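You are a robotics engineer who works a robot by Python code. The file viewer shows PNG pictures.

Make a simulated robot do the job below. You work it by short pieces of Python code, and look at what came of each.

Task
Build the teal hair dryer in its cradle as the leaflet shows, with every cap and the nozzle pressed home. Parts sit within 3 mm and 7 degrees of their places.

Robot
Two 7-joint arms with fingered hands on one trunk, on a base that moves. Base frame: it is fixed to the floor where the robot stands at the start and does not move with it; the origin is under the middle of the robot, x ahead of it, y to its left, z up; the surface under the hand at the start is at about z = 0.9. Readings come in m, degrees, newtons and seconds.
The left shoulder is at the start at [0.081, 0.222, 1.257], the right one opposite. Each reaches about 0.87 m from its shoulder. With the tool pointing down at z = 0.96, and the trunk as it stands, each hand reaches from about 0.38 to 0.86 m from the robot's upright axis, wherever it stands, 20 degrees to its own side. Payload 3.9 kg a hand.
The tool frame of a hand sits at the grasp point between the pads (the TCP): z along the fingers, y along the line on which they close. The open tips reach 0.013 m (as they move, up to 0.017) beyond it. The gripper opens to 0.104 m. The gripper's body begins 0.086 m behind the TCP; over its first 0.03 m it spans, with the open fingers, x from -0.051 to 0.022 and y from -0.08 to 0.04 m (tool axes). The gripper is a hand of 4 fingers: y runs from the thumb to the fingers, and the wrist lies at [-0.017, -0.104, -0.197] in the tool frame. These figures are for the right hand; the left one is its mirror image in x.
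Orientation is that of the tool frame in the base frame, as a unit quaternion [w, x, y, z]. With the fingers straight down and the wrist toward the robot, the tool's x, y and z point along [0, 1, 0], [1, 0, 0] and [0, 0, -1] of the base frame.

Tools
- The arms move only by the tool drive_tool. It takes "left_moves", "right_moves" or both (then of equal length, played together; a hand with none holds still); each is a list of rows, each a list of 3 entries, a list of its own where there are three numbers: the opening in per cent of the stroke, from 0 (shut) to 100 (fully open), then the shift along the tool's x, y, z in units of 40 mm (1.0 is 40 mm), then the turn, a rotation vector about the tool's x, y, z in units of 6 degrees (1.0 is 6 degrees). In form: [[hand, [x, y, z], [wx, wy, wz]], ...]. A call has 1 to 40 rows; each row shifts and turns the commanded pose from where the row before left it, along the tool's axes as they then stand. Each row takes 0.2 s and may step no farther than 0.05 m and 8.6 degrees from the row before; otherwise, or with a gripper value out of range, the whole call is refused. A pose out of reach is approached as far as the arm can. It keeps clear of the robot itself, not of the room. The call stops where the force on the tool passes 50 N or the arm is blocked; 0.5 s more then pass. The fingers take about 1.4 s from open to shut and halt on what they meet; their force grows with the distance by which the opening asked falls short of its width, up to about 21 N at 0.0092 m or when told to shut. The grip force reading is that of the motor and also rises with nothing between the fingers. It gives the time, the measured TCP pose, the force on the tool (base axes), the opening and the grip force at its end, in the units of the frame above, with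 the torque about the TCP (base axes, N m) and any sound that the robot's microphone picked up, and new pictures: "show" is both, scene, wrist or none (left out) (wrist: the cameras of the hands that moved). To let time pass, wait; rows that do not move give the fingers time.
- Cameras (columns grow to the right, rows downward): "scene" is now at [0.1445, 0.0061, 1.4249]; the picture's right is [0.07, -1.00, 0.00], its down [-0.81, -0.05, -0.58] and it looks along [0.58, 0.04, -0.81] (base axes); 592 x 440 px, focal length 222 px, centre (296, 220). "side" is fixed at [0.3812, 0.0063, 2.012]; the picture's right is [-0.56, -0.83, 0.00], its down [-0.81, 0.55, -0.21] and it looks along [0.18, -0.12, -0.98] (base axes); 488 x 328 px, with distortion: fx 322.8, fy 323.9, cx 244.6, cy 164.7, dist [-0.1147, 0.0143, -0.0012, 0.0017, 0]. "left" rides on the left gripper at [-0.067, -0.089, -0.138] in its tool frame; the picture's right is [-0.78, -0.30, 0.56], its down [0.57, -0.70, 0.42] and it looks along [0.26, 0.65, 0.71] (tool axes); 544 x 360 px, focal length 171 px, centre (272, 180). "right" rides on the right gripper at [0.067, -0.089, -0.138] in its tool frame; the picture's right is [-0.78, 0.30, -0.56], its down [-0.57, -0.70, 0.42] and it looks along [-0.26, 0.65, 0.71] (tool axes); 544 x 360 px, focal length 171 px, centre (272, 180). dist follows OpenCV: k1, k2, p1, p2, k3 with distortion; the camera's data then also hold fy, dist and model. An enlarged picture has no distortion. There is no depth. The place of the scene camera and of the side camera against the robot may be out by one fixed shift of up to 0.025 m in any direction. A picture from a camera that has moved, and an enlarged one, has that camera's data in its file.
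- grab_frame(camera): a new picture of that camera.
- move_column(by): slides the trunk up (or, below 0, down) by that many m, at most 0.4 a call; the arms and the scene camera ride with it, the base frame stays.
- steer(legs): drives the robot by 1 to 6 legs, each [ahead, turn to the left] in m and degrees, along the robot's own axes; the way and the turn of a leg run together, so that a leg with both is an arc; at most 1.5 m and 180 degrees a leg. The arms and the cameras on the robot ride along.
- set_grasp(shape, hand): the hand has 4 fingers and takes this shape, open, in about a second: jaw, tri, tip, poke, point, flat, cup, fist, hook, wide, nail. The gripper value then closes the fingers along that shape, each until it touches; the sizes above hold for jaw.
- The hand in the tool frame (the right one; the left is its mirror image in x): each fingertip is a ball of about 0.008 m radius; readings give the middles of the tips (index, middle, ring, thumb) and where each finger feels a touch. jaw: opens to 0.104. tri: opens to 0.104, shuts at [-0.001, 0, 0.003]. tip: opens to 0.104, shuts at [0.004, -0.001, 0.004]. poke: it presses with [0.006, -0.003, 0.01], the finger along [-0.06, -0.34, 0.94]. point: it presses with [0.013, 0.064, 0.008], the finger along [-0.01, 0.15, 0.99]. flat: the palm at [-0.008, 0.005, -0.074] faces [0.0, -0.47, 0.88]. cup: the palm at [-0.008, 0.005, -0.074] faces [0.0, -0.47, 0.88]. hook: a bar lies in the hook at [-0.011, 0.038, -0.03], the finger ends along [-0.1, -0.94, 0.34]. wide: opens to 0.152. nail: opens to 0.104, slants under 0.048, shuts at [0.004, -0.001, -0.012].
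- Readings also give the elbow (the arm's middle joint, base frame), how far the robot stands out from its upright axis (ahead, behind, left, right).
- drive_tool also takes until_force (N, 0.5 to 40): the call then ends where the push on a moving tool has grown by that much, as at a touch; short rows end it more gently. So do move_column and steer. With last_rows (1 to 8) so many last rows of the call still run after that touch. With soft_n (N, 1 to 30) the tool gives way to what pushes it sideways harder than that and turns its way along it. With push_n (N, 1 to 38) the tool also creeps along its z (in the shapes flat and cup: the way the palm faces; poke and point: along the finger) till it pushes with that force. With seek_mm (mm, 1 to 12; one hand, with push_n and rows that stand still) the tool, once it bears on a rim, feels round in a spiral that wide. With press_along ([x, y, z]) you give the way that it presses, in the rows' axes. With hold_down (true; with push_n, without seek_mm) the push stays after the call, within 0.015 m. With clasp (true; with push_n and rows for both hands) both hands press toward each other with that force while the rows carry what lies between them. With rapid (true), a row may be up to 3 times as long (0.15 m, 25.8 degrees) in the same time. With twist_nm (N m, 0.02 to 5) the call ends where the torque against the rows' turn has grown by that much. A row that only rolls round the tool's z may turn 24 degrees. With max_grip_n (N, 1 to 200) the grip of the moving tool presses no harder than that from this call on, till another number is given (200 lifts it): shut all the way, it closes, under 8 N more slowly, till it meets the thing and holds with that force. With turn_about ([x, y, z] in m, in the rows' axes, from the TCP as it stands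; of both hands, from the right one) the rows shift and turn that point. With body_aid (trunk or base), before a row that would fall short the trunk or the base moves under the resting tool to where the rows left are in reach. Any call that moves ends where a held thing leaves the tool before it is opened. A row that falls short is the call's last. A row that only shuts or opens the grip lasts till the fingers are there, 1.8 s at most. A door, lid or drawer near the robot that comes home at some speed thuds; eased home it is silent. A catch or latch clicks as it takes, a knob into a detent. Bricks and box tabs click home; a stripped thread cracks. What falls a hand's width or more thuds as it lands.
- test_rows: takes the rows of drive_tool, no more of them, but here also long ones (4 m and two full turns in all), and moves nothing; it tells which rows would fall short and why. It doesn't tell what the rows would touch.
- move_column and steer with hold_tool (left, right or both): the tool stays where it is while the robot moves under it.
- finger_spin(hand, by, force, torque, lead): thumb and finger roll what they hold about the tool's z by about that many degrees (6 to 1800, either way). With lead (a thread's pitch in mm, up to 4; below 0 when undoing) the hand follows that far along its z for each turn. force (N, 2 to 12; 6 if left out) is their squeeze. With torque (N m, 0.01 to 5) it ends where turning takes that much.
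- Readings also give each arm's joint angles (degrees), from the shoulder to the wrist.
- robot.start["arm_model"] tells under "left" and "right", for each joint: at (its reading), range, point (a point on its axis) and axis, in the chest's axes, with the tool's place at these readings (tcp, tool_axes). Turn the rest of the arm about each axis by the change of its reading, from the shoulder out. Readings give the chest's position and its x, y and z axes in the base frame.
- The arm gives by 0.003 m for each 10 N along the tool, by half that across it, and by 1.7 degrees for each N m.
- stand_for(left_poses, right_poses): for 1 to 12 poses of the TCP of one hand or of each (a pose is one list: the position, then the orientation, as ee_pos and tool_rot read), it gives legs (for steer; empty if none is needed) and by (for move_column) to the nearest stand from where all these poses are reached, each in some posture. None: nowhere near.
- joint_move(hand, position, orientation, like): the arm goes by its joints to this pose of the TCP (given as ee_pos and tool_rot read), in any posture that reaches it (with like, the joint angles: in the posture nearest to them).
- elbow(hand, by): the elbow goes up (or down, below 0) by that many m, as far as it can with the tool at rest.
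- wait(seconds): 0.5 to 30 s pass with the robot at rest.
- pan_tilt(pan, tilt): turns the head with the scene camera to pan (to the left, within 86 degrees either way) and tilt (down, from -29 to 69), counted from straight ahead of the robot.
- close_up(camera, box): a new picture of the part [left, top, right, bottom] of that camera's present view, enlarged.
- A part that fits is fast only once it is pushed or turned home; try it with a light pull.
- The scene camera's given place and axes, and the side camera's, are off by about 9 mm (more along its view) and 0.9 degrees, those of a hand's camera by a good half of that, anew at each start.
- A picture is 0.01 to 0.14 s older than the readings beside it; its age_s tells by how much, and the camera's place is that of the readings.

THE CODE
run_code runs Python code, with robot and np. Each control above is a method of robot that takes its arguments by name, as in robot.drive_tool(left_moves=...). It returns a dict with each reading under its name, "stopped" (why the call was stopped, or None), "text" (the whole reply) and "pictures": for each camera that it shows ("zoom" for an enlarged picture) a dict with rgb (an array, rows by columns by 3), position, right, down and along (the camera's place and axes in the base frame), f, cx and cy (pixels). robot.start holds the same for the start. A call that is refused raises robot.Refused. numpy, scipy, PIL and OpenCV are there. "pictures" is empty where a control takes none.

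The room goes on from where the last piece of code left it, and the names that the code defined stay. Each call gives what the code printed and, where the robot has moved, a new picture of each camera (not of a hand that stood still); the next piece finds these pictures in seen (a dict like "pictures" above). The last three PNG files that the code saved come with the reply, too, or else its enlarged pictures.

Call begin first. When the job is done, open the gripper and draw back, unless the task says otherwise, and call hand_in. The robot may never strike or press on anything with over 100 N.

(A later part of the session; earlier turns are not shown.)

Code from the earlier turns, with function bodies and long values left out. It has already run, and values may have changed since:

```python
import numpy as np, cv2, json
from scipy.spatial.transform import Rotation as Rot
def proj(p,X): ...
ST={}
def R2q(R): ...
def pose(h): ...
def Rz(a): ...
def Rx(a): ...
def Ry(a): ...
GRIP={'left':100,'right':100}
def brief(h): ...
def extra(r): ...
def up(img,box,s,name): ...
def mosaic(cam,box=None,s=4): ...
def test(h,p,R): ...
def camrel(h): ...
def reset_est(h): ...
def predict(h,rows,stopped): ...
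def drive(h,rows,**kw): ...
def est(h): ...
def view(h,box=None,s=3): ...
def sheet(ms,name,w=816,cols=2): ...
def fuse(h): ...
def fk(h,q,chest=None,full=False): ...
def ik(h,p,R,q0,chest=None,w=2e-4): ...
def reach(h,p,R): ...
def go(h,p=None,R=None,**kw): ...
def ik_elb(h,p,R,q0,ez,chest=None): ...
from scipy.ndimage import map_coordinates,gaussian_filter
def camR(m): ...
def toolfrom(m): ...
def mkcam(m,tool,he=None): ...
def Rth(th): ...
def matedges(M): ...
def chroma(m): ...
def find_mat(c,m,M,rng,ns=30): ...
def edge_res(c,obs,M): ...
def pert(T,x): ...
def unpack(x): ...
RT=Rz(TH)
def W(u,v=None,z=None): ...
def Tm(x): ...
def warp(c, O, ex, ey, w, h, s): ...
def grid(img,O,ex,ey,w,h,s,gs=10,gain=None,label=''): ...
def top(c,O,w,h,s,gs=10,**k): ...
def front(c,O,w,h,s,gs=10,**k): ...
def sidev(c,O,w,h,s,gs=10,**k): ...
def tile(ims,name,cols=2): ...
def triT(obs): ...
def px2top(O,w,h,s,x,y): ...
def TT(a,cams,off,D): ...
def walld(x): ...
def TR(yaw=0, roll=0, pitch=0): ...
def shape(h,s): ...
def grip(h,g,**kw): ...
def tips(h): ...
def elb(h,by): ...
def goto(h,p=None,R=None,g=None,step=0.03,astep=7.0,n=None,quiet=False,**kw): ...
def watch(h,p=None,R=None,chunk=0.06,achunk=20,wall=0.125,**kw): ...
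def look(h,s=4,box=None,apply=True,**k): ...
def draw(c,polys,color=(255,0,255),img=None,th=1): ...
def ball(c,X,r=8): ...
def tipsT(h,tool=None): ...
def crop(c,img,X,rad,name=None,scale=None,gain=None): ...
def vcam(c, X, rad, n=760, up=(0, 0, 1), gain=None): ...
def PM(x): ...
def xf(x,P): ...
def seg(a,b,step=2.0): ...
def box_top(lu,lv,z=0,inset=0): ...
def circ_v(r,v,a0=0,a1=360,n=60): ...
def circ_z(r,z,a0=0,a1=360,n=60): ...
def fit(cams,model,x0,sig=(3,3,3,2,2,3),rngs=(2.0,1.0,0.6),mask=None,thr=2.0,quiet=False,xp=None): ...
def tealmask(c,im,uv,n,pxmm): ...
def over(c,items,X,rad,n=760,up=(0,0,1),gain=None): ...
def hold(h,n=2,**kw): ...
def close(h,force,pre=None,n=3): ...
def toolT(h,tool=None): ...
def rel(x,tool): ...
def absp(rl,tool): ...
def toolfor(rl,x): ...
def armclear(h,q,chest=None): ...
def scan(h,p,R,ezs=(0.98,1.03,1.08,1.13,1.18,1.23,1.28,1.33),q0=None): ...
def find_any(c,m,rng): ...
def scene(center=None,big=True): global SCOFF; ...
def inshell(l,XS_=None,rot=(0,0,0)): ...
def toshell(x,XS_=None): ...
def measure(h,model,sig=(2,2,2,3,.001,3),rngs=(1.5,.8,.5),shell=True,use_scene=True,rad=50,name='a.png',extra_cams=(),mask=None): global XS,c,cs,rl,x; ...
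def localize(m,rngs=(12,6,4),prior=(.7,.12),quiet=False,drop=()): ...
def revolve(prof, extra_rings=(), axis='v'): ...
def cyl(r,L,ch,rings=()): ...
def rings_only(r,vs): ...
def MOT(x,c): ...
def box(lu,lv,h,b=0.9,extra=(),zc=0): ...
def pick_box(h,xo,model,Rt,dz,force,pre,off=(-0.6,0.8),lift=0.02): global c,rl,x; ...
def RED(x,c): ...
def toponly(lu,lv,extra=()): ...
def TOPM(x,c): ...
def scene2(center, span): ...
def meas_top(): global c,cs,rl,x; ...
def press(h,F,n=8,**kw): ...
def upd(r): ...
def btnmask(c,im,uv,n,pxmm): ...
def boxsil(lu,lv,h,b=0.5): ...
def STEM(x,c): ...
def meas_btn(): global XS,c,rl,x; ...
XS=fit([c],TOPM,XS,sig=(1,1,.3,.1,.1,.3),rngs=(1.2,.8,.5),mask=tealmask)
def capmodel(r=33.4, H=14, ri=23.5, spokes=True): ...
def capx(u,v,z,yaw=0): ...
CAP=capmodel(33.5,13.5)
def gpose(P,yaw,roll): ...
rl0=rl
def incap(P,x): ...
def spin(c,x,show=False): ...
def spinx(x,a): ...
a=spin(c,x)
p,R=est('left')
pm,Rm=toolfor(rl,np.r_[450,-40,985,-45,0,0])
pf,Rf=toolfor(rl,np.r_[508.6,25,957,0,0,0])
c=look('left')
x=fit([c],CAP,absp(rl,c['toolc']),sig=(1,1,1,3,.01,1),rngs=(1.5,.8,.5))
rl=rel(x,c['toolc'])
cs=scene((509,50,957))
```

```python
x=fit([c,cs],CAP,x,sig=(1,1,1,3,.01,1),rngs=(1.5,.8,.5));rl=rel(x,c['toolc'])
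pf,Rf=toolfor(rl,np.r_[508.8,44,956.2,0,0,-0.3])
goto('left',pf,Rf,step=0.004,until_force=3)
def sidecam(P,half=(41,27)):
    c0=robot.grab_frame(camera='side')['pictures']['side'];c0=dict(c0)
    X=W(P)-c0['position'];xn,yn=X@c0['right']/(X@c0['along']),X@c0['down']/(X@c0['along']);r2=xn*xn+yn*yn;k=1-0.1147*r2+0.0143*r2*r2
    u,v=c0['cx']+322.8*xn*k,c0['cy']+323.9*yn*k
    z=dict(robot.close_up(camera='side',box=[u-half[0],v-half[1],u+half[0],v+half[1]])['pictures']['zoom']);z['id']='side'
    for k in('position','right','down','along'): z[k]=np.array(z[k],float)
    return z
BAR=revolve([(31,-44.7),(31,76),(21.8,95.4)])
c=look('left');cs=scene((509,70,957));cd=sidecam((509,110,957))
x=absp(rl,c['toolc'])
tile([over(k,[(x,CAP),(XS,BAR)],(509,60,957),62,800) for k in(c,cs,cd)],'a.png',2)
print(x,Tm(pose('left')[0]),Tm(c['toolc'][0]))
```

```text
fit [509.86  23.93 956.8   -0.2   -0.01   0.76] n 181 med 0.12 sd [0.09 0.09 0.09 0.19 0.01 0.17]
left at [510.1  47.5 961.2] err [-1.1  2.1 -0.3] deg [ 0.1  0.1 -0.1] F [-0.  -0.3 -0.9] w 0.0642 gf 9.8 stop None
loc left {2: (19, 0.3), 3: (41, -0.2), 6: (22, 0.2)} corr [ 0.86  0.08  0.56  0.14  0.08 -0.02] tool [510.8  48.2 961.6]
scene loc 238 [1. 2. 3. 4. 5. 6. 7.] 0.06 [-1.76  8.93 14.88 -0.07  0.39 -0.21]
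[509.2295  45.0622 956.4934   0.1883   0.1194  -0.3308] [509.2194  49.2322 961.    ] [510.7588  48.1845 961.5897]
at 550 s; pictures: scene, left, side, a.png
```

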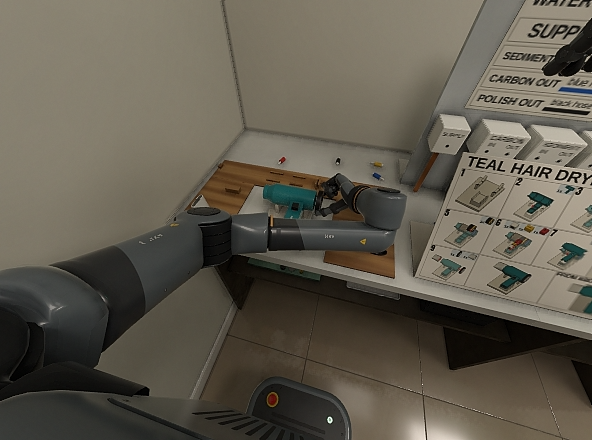

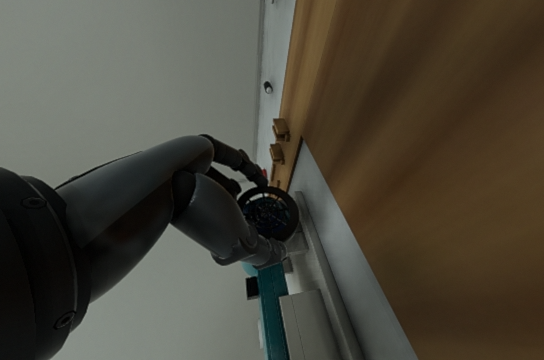

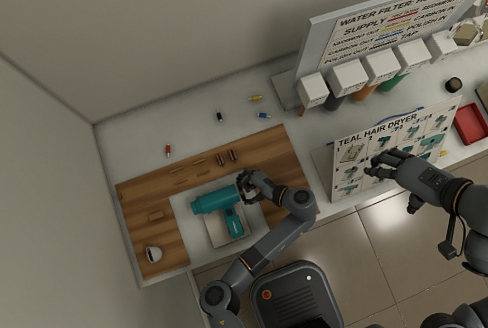

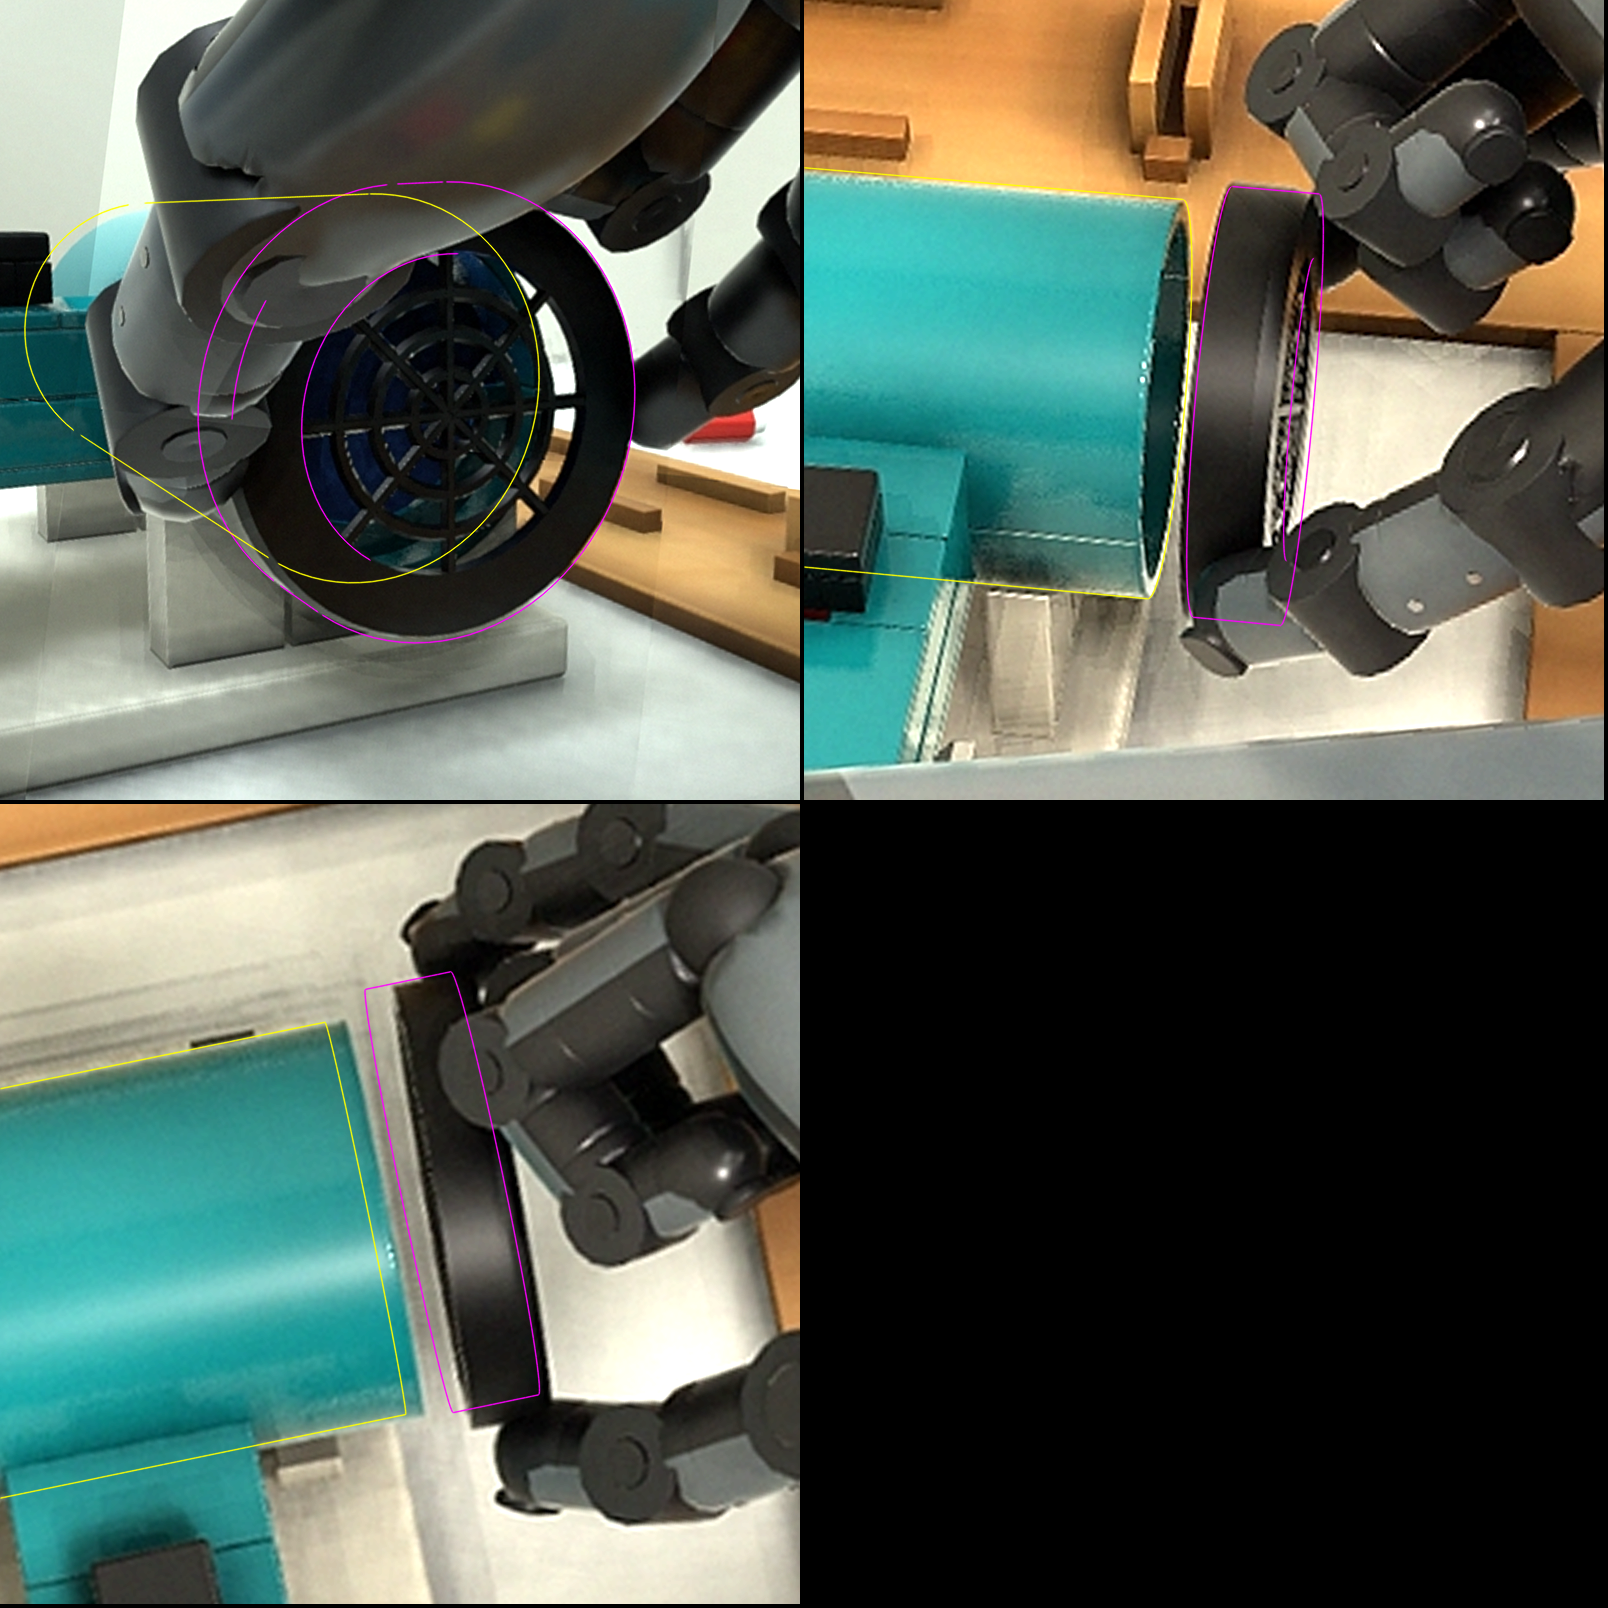

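```python
XS=np.array([508.6,110.9,956.0,0,0,-0.5])
def align(k,model,xs,rngs=(4,2,1,.6),mask=None):
    y=fit([k],model,xs,sig=(3,3,3,.01,.01,.01),rngs=rngs,mask=mask,quiet=True)
    k2=dict(k);k2['position']=np.array(k['position'])-(W(y[:3])-W(xs[:3]));return k2,y[:3]-xs[:3]
cs2,d1=align(cs,BAR,XS);cd2,d2=align(cd,BAR,XS);print(d1,d2)
for k in(cs2,cd2): fit([k],BAR,XS,sig=(1,1,1,.01,.01,1),rngs=(1,.6))
for r_,H in[(33.5,13.5),(33.5,12.5),(34,12.5),(34,12),(34.3,12.5),(33.8,13)]:
    print(r_,H,end=' ');y=fit([cs2,cd2],revolve([(r_,0),(r_,H)]),x,sig=(2,2,2,2,.01,2),rngs=(1.5,1,.6))
CAP=capmodel(33.9,12.5,23.7)
y=fit([cs2,cd2],CAP,x,sig=(2,2,2,2,.01,2),rngs=(1.5,1,.6));print('rel',toshell(y).round(2))
tile([over(k,[(y,CAP),(XS,BAR)],(509,60,957),45,820) for k in(cs2,cd2)],'a.png',2)
```

```text
[-0.3826  0.1461  0.7371] [-1.9806 -2.7604 10.4795]
fit [508.69 110.8  956.18   0.    -0.    -0.18] n 340 med 0.14 sd [0.27 0.1  0.27 0.01 0.01 0.09]
fit [508.36 110.81 956.72   0.    -0.    -0.81] n 345 med 0.11 sd [0.09 0.06 0.57 0.01 0.01 0.06]
33.5 13.5 fit [508.71  44.96 956.91  -0.25   0.12  -1.89] n 149 med 0.11 sd [0.15 0.05 0.22 0.13 0.01 0.13]
33.5 12.5 fit [508.71  45.98 956.98  -0.25   0.12  -1.74] n 189 med 0.1 sd [0.15 0.05 0.22 0.11 0.01 0.12]
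34 12.5 fit [508.27  45.95 956.71  -0.3    0.12  -1.72] n 185 med 0.1 sd [0.16 0.05 0.22 0.1  0.01 0.12]
34 12 fit [507.88  46.33 957.62   0.06   0.12  -1.76] n 187 med 0.13 sd [0.17 0.04 0.29 0.11 0.01 0.11]
34.3 12.5 fit [508.56  45.94 955.96  -0.37   0.12  -1.68] n 166 med 0.1 sd [0.23 0.05 0.26 0.11 0.01 0.13]
33.8 13 fit [509.54  45.69 955.66  -0.34   0.12  -1.68] n 129 med 0.14 sd [0.17 0.09 0.23 0.2  0.01 0.18]
fit [508.32  45.98 956.8   -0.26   0.12  -1.7 ] n 227 med 0.1 sd [0.16 0.05 0.22 0.1  0.01 0.12]
rel [  0.29 -64.92   0.8   -0.26   0.12  -1.2 ]
at 550 s; pictures: a.png
```

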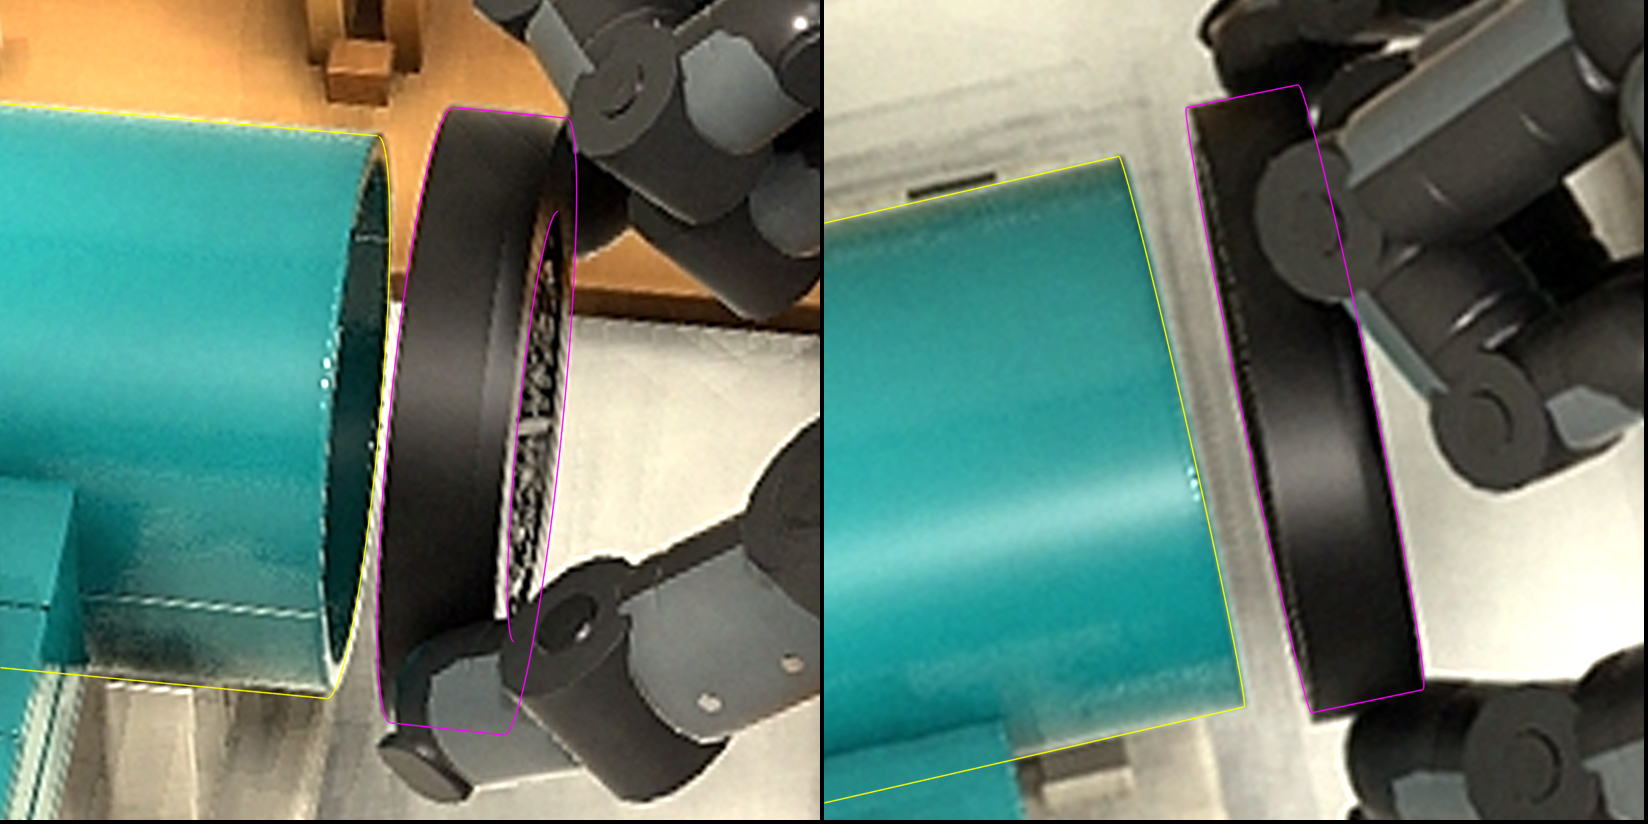

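```python
rl=rel(y,c['toolc'])
def meas_cap(show=True):
    global y,cs2,cd2,XS,rl
    cs=scene((509,70,957));cd=sidecam((509,110,957))
    cd['position']=cd['position']-(W(np.array(d2))-W(np.zeros(3)))
    cs['position']=np.array(cs['position'])-(W(np.array(d1))-W(np.zeros(3)))
    cs2,cd2=cs,cd
    XS=fit([cs,cd],lambda x,c:[m for m in BAR2(x,c)],XS,sig=(1,1,.5,.3,.01,1),rngs=(2,1,.6),mask=tealmask)
    y=fit([cs,cd],CAP,absp(rl,est('left')),sig=(1,2,1,2,.01,2),rngs=(2,1,.6));print('rel',toshell(y).round(2))
    if show: tile([over(k,[(y,CAP),(XS,BAR2)],(509,75,957),55,820) for k in(cs,cd)],'a.png',2)
BAR2=revolve([(31,-30),(31,76),(21.8,95.4),(21.8,107.4)])
xt=inshell([0,-59.5,0.2]);print(xt)
pf,Rf=toolfor(rl,xt);goto('left',pf,Rf,step=0.002,until_force=3)
xt=inshell([0,-45.5,0.2]);pf,Rf=toolfor(rl,xt);goto('left',pf,Rf,step=0.001,until_force=3)
hold('left',3);print((RT.T@ST['left_mean force']).round(1),(RT.T@ST['left_moment']).round(2),ST.get('left_touch'))
meas_cap()
```

```text
[508.0808  51.4023 956.2      0.       0.      -0.5   ]
left at [510.1  53.7 961. ] err [-2.   0.3  0.1] deg [-0.3  0.   0. ] F [0.1 0.3 0.1] w 0.0642 gf 9.4 stop None
left at [510.5  67.6 960.7] err [-0.8 -0.  -2. ] deg [-0.3 -0.  -0. ] F [-0.  -1.6  0. ] w 0.0647 gf 9.8 stop None
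[-0.1 -2.1 -0. ] [-0.02  0.01  0.04] [[-0.0081, 0.0329, 0.0037], None, None, [0.0002, -0.0352, 0.0024]]
scene loc 258 [1. 2. 3. 4. 5. 6. 7.] 0.07 [-1.72  9.04 14.9  -0.07  0.37 -0.22]
fit [509.68 111.93 955.6    0.12  -0.    -0.08] n 196 med 0.27 sd [0.16 0.08 0.26 0.19 0.01 0.16]
fit [509.04  63.91 954.44   0.36  -0.02   0.29] n 207 med 0.15 sd [0.16 0.05 0.25 0.12 0.01 0.13]
rel [ -0.58 -48.02  -1.06   0.24  -0.02   0.37]
at 555 s; pictures: scene, left, side, a.png
```

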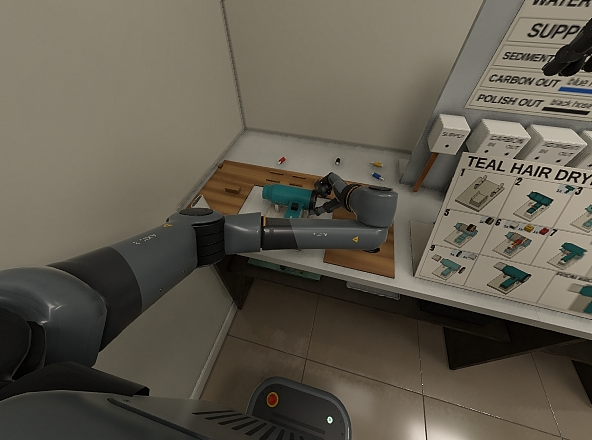

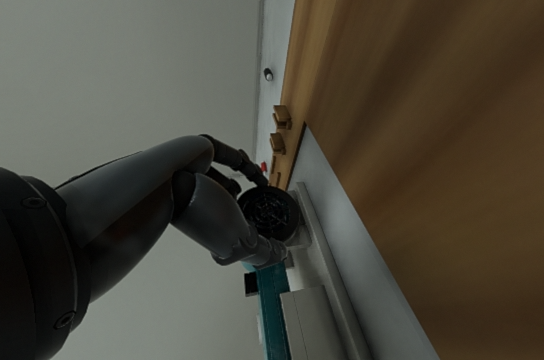

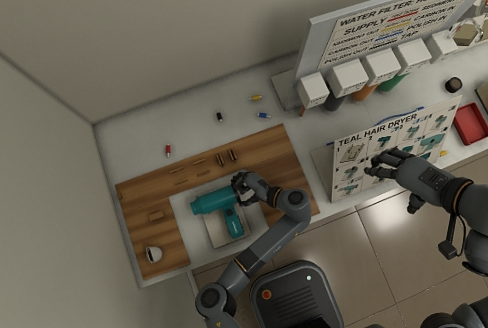

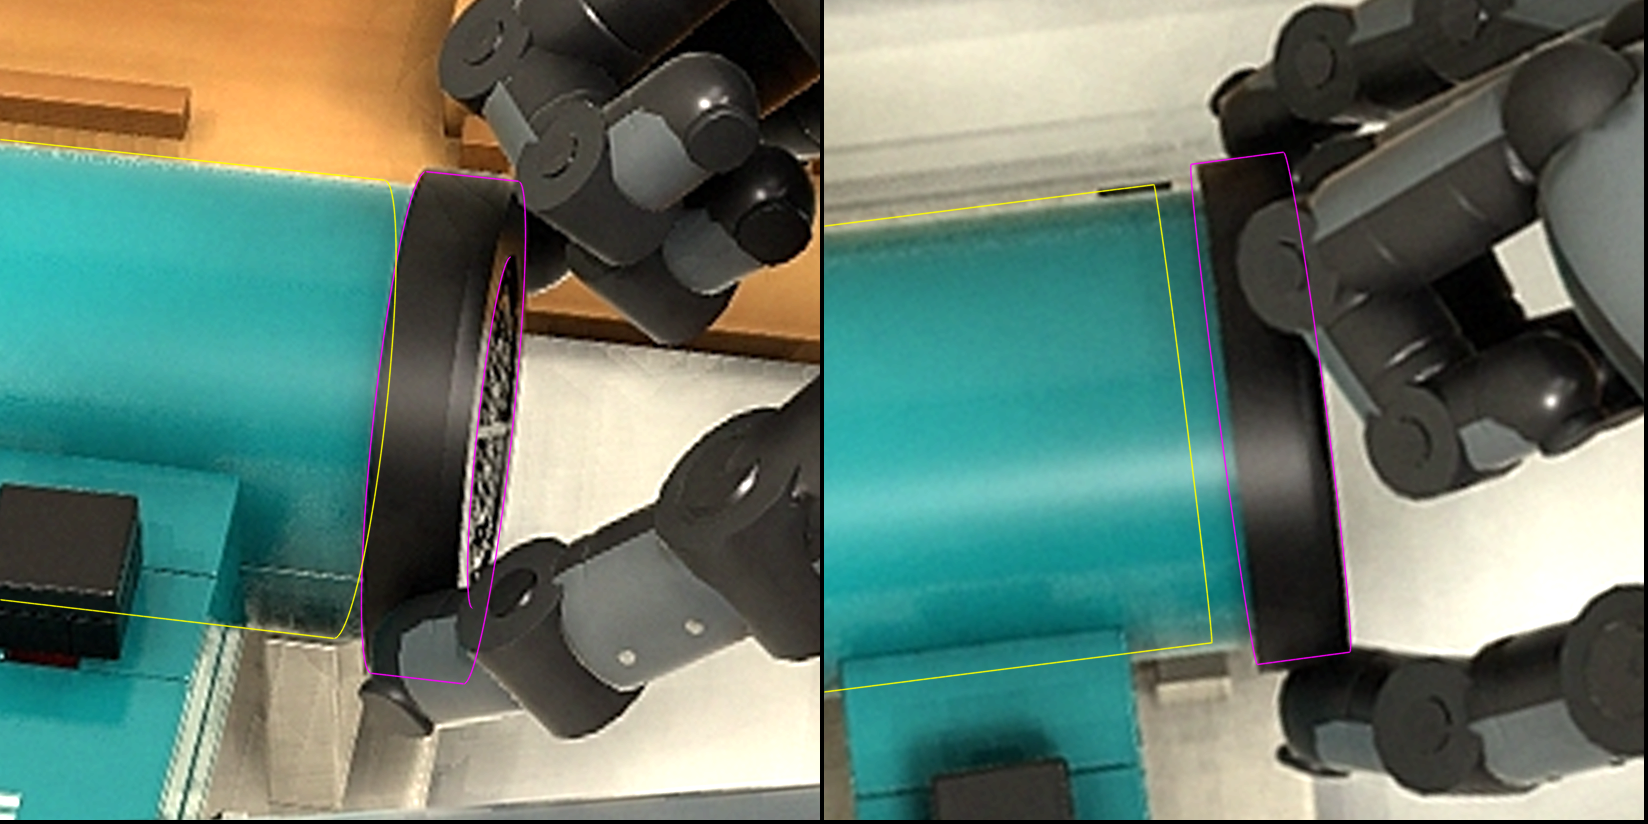

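```python
hold('left',3,max_grip_n=14)
ax=(est('left')[1].T@(RT@np.array([0,1.,0]))).tolist();print(ax)
r=press('left',7,n=8,press_along=ax);print(tips('left').round(1),ST.get('left_touch'),(RT.T@ST['left_moment']).round(2))
meas_cap()
```

```text
[0.6555012634284034, 0.06459700563778119, 0.7524262890851166]
press 7 moved [-0.2  1.5  1.8] at [509.6  69.1 960.7] F [ 1.5 -4.8 -0.4] now [ 2.  -5.1  0.1] None
[[ -9.9  37.9   3.5]
 [ 11.1  -3.1 -57.8]
 [ 30.8  -5.  -64.2]
 [ -1.8 -41.1   2.7]] [[-0.0079, 0.0325, 0.0038], None, None, [-0.0012, -0.0343, 0.0015]] [-0.04 -0.01  0.06]
scene loc 261 [1. 2. 3. 4. 5. 6. 7.] 0.06 [-1.8   9.05 14.88 -0.07  0.39 -0.22]
fit [510.52 113.26 955.44   0.43   0.     0.75] n 223 med 0.26 sd [0.12 0.08 0.29 0.18 0.01 0.14]
fit [507.93  65.27 956.49   0.7    0.02  -0.18] n 172 med 0.14 sd [0.21 0.05 0.25 0.12 0.01 0.14]
rel [ -3.22 -47.94   1.42   0.26   0.01  -0.93]
at 557 s; pictures: scene, side, a.png
```

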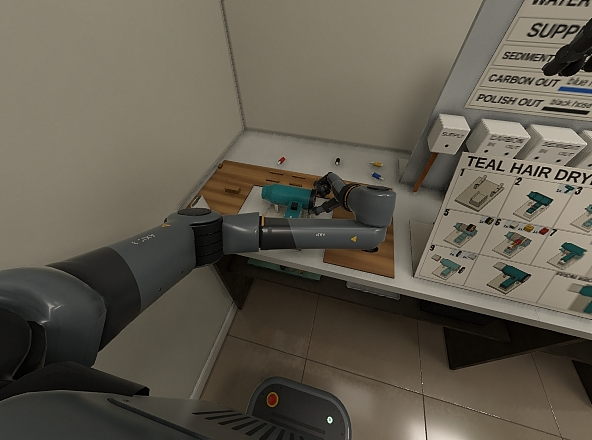

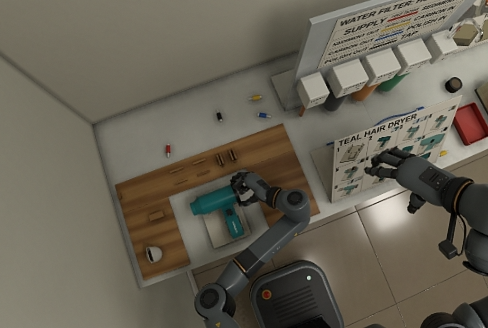

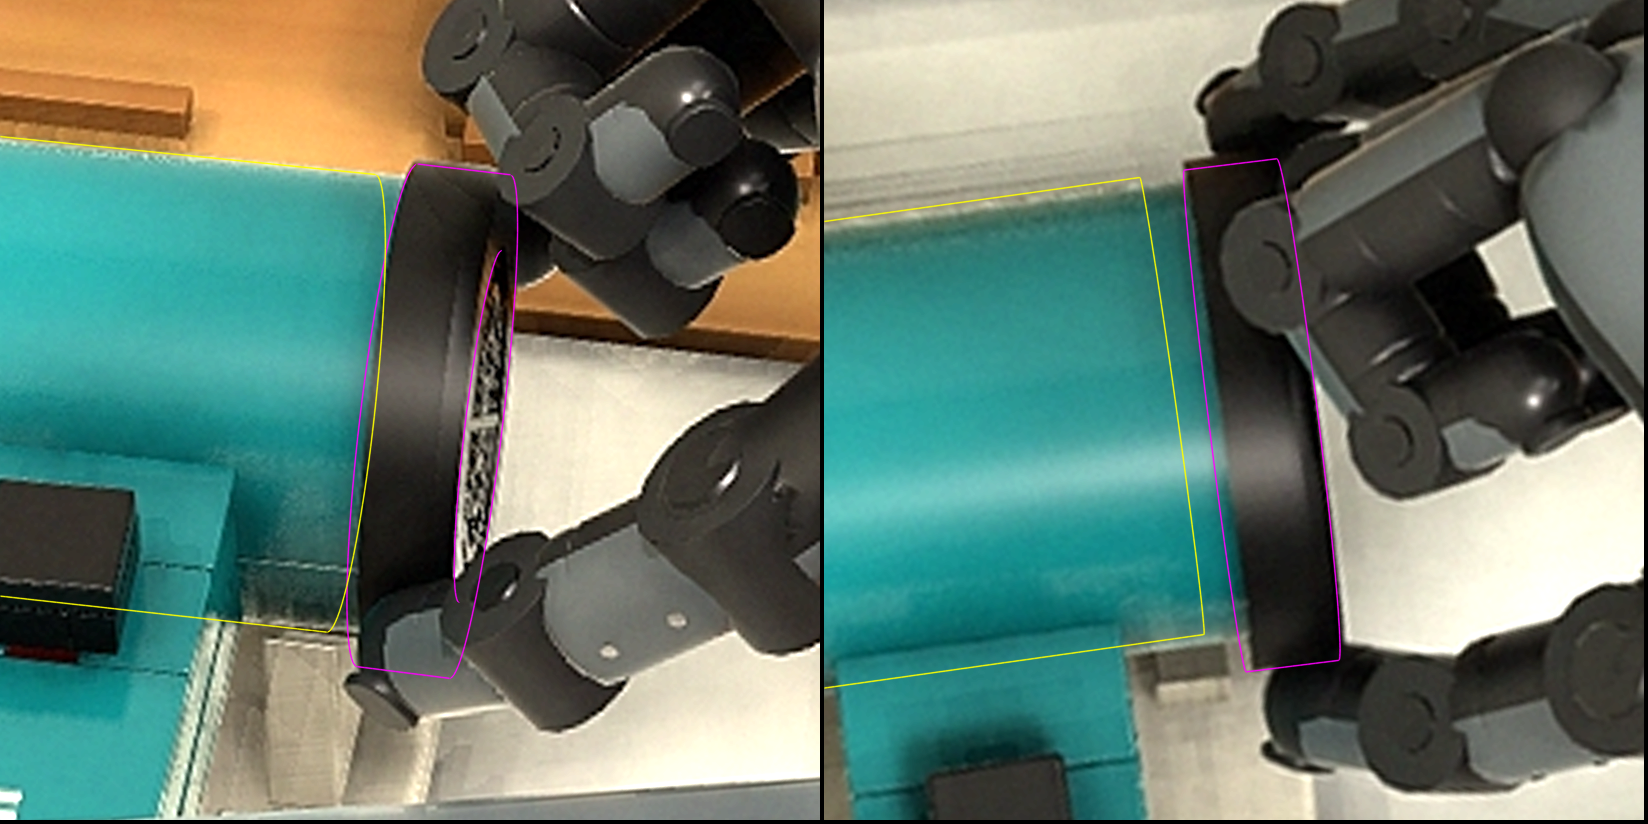

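```python
v0=Tm(pose('left')[0])[1]
r=press('left',11,n=10,press_along=ax);print(tips('left').round(1).tolist(),ST.get('left_touch'),(RT.T@ST['left_moment']).round(2))
if Tm(pose('left')[0])[1]-v0<4 and not r.get('heard'):
    r=press('left',16,n=10,press_along=ax);print(tips('left').round(1).tolist(),ST.get('left_touch'),(RT.T@ST['left_moment']).round(2))
meas_cap()
```

```text
press 11 moved [0.7 0.1 0.5] at [510.3  69.1 961.2] F [ 1.8 -9.8 -0.2] now [  2.1 -11.6  -0.1] None
[[-9.9, 37.9, 3.5], [11.1, -3.1, -57.8], [30.8, -5.0, -64.2], [-1.8, -41.1, 2.7]] [[-0.0091, 0.0339, 0.004], None, None, [-0.0013, -0.035, 0.0028]] [-0.13 -0.03  0.05]
  ** HEARD snap at 561.8
press 16 moved [-1.4  5.1 -0.4] at [508.9  74.3 960.8] F [  2.4 -13.6  -1.3] now [  2.8 -14.3  -2.1] None
heard snap
[[-9.9, 37.9, 3.5], [11.1, -3.1, -57.8], [30.8, -5.0, -64.2], [-1.2, -39.7, 3.3]] [[-0.0095, 0.0335, 0.0025], [0.0134, 0.0179, -0.0229], None, [-0.0012, -0.0335, 0.0022]] [-0.07 -0.06 -0.03]
scene loc 269 [1. 2. 3. 4. 5. 6. 7.] 0.07 [-1.61  9.09 14.85 -0.06  0.37 -0.22]
fit [511.67 114.3  954.94   0.51   0.     2.01] n 248 med 0.22 sd [0.1  0.07 0.26 0.17 0.01 0.09]
fit [506.81  71.5  955.66  -0.73  -0.15  -1.61] n 127 med 0.19 sd [0.19 0.07 0.26 0.19 0.01 0.17]
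rel [ -6.36 -42.59   1.1   -1.24  -0.15  -3.62]
at 562 s; pictures: scene, left, side, a.png
```

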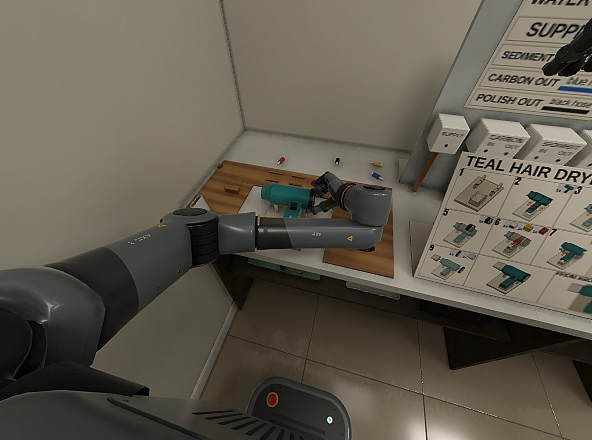

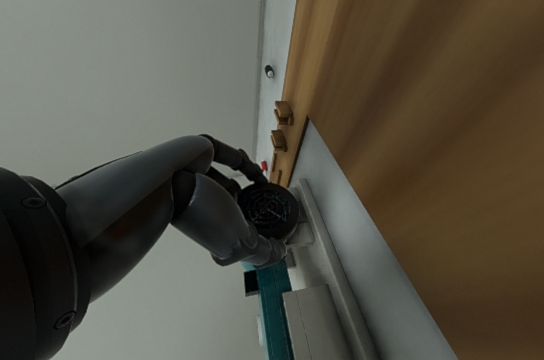

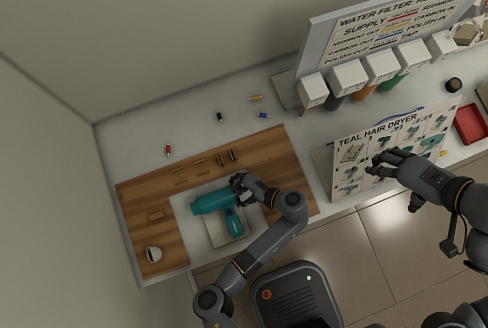

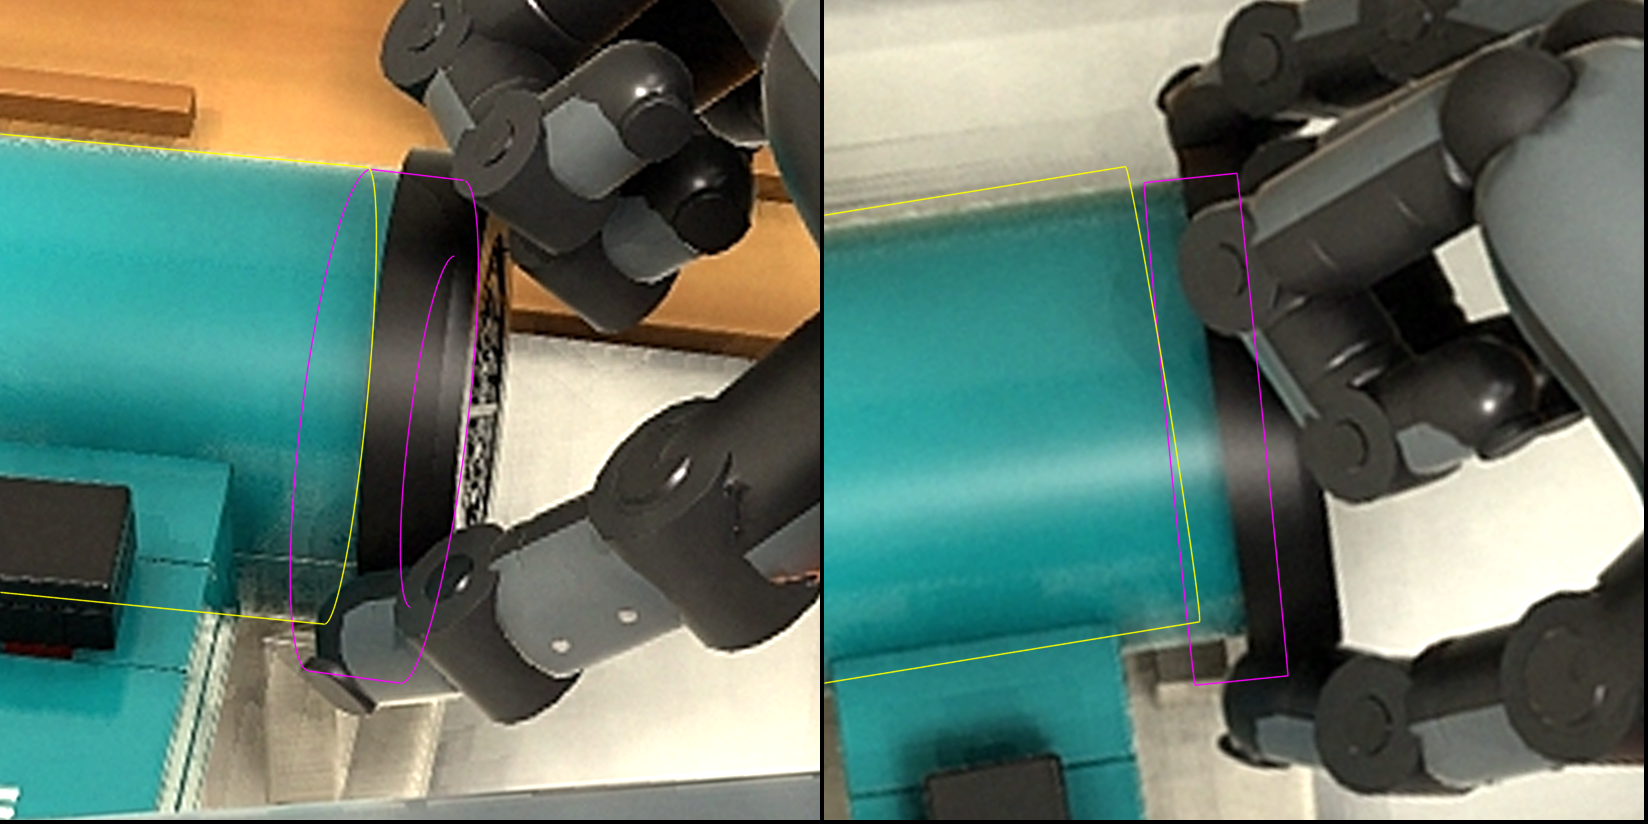

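```python
def nudge(h,dT,n=2,**kw):
    R=est(h)[1];d=R.T@(RT@np.array(dT,float))/40
    r=drive(h,[[float(GRIP[h]),(d/n).tolist(),[0,0,0]]]*n+[[float(GRIP[h]),[0,0,0],[0,0,0]]]*3,**kw)
    F=RT.T@r.get(h+'_mean force',r[h+'_contact_force']);print(Tm(pose(h)[0]).round(1),'F',F.round(1),r['stopped']);return F
for i in range(12):
    F=nudge('left',[0,-1.5,0])
    if F[1]>1.8 or Tm(pose('left')[0])[1]<69.5: break
cs=scene((509,70,957));cd=sidecam((509,110,957))
tile([over(k,[],(509,75,957),55,820) for k in(cs,cd)],'a.png',2)
```

```text
[509.2  74.1 961. ] F [  3.5 -13.2  -0.7] None
[509.3  74.  961. ] F [  2.5 -11.4  -0.5] None
[509.2  73.8 961. ] F [  2.3 -10.   -1.3] None
[509.9  73.6 960. ] F [ 1.3 -7.6 -1.3] None
[511.9  71.3 960.4] F [ 1.9 -5.5 -0.6] None
[511.9  70.9 960.2] F [ 2.  -3.9 -1.3] None
[509.9  71.9 959.1] F [ 1.1 -2.3 -1.4] None
[509.7  71.4 959.5] F [ 1.1 -0.8 -1.4] None
[509.9  70.4 959.1] F [ 0.1  0.5 -1.5] None
[509.3  69.9 959.5] F [-0.4  1.1 -1.6] None
[509.3  69.3 959. ] F [-0.3  3.1 -1.1] None
scene loc 262 [1. 2. 3. 4. 5. 6. 7.] 0.06 [-1.84  8.91 14.81 -0.07  0.39 -0.21]
at 574 s; pictures: scene, right, left, side, a.png
```

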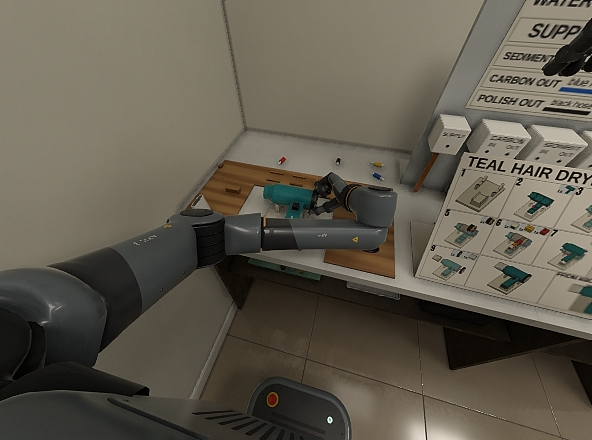

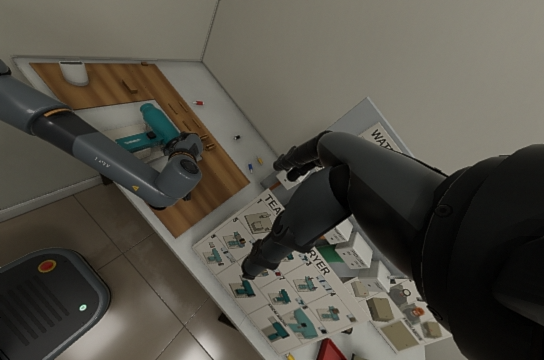

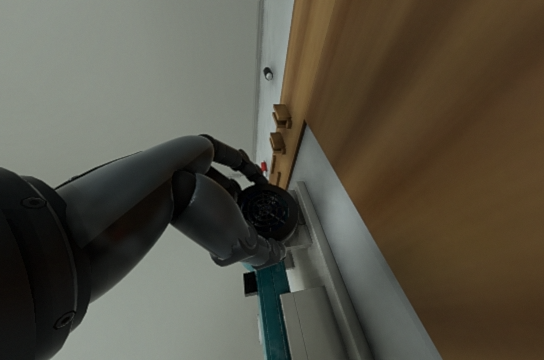

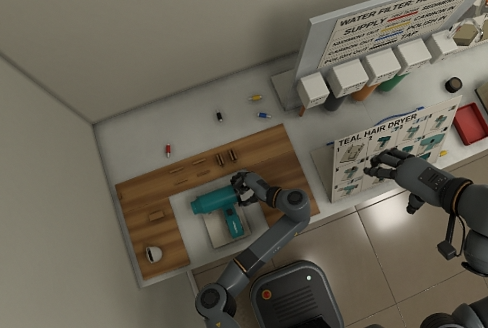

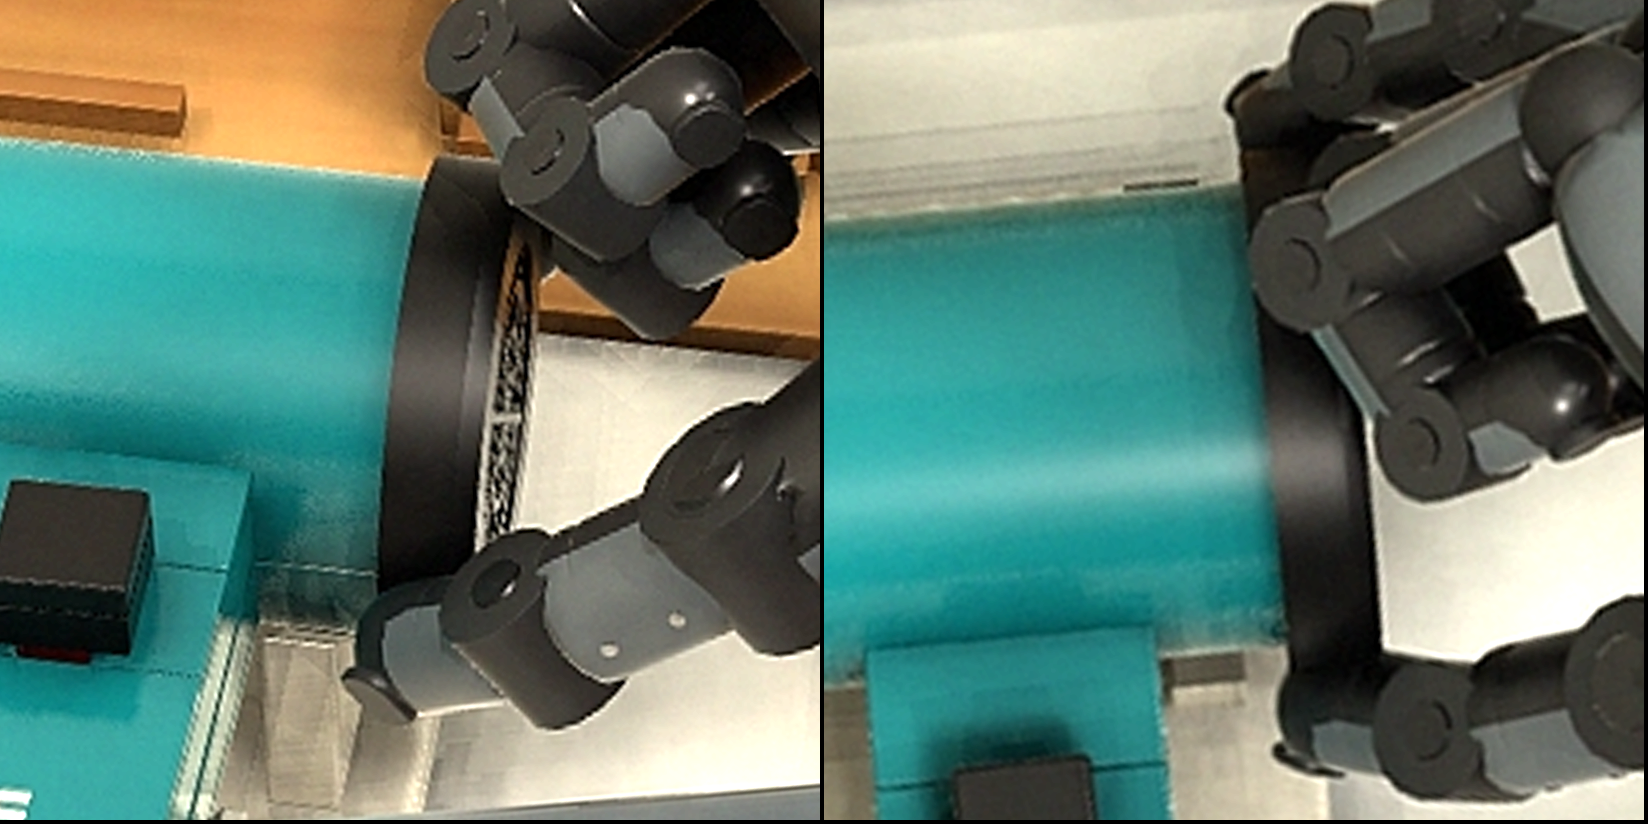

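```python
nudge('left',[0,1.5,-0.7])
grip('left',80,max_grip_n=200);hold('left',2);print(ST.get('left_touch'),ST['left_width'])
p,R=est('left');goto('left',p+RT@np.array([0,-0.035,0.010]),R,step=0.005,until_force=4)
p,R=est('left');watch('left',p+RT@np.array([-0.02,-0.01,0.05]),TR(0,20),chunk=0.03,achunk=12,step=0.012)
c=look('left');cs=scene((509,90,957));cd=sidecam((509,110,957))
XS=fit([c,cs],TOPM,[508.9,111.2,956,0,0,-0.2],sig=(1,1,.5,.2,.2,.7),rngs=(2,1,.6),mask=tealmask)
y=fit([c,cs],CAP,inshell([0,-47.5,0]),sig=(1,2,1,2,.01,2),rngs=(2,1,.6));print('rel',toshell(y).round(2))
tile([over(k,[(y,CAP),(XS,TOPM)],(500,85,957),65,820) for k in(c,cs)],'a.png',2)
```

```text
[509.5  69.7 959.3] F [-0.5  1.9 -1.4] None
[None, [0.0151, 0.0158, -0.0218], None, None] 0.0837
left at [509.9  33.6 969. ] err [ 0.4 -0.9  1.3] deg [0.1 0.1 0.1] F [-0.4 -1.1 -0.1] w 0.0837 gf 0.0 stop None
left at [ 490.2   23.6 1019.1] err [1.3 0.2 0.6] deg [ 0.2  0.1 -0.2] F [-1.1 -0.  -0.4] w 0.0837 gf 0.1 stop None
   q [47.3, 21.1, -50.4, 100.9, 9.3, -106.5, 50.3] elbow [ 214.  250. 1083.] wall 0.225 chest z 1.2546 out [0.648, 0.241, 0.338, 0.556]
loc left {1: (29, 0.6), 2: (16, -0.1), 3: (50, -0.2), 4: (19, 0.9), 5: (27, -0.9), 6: (29, 0.1), 7: (29, 0.2)} corr [ 0.29  0.31  1.06  0.2   0.26 -0.05] tool [ 490.5   23.6 1020.9]
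scene loc 273 [1. 2. 3. 4. 5. 6. 7.] 0.06 [-1.58  9.42 14.9  -0.04  0.37 -0.23]
fit [509.27 110.05 957.    -0.2    0.27  -0.34] n 306 med 0.11 sd [0.11 0.08 0.16 0.1  0.1  0.08]
fit [509.44  61.94 957.11   0.54   0.27   0.23] n 190 med 0.09 sd [0.13 0.16 0.16 0.17 0.01 0.24]
rel [  0.46 -48.1   -0.05   0.73   0.     0.57]
at 582 s; pictures: scene, left, side, a.png
```

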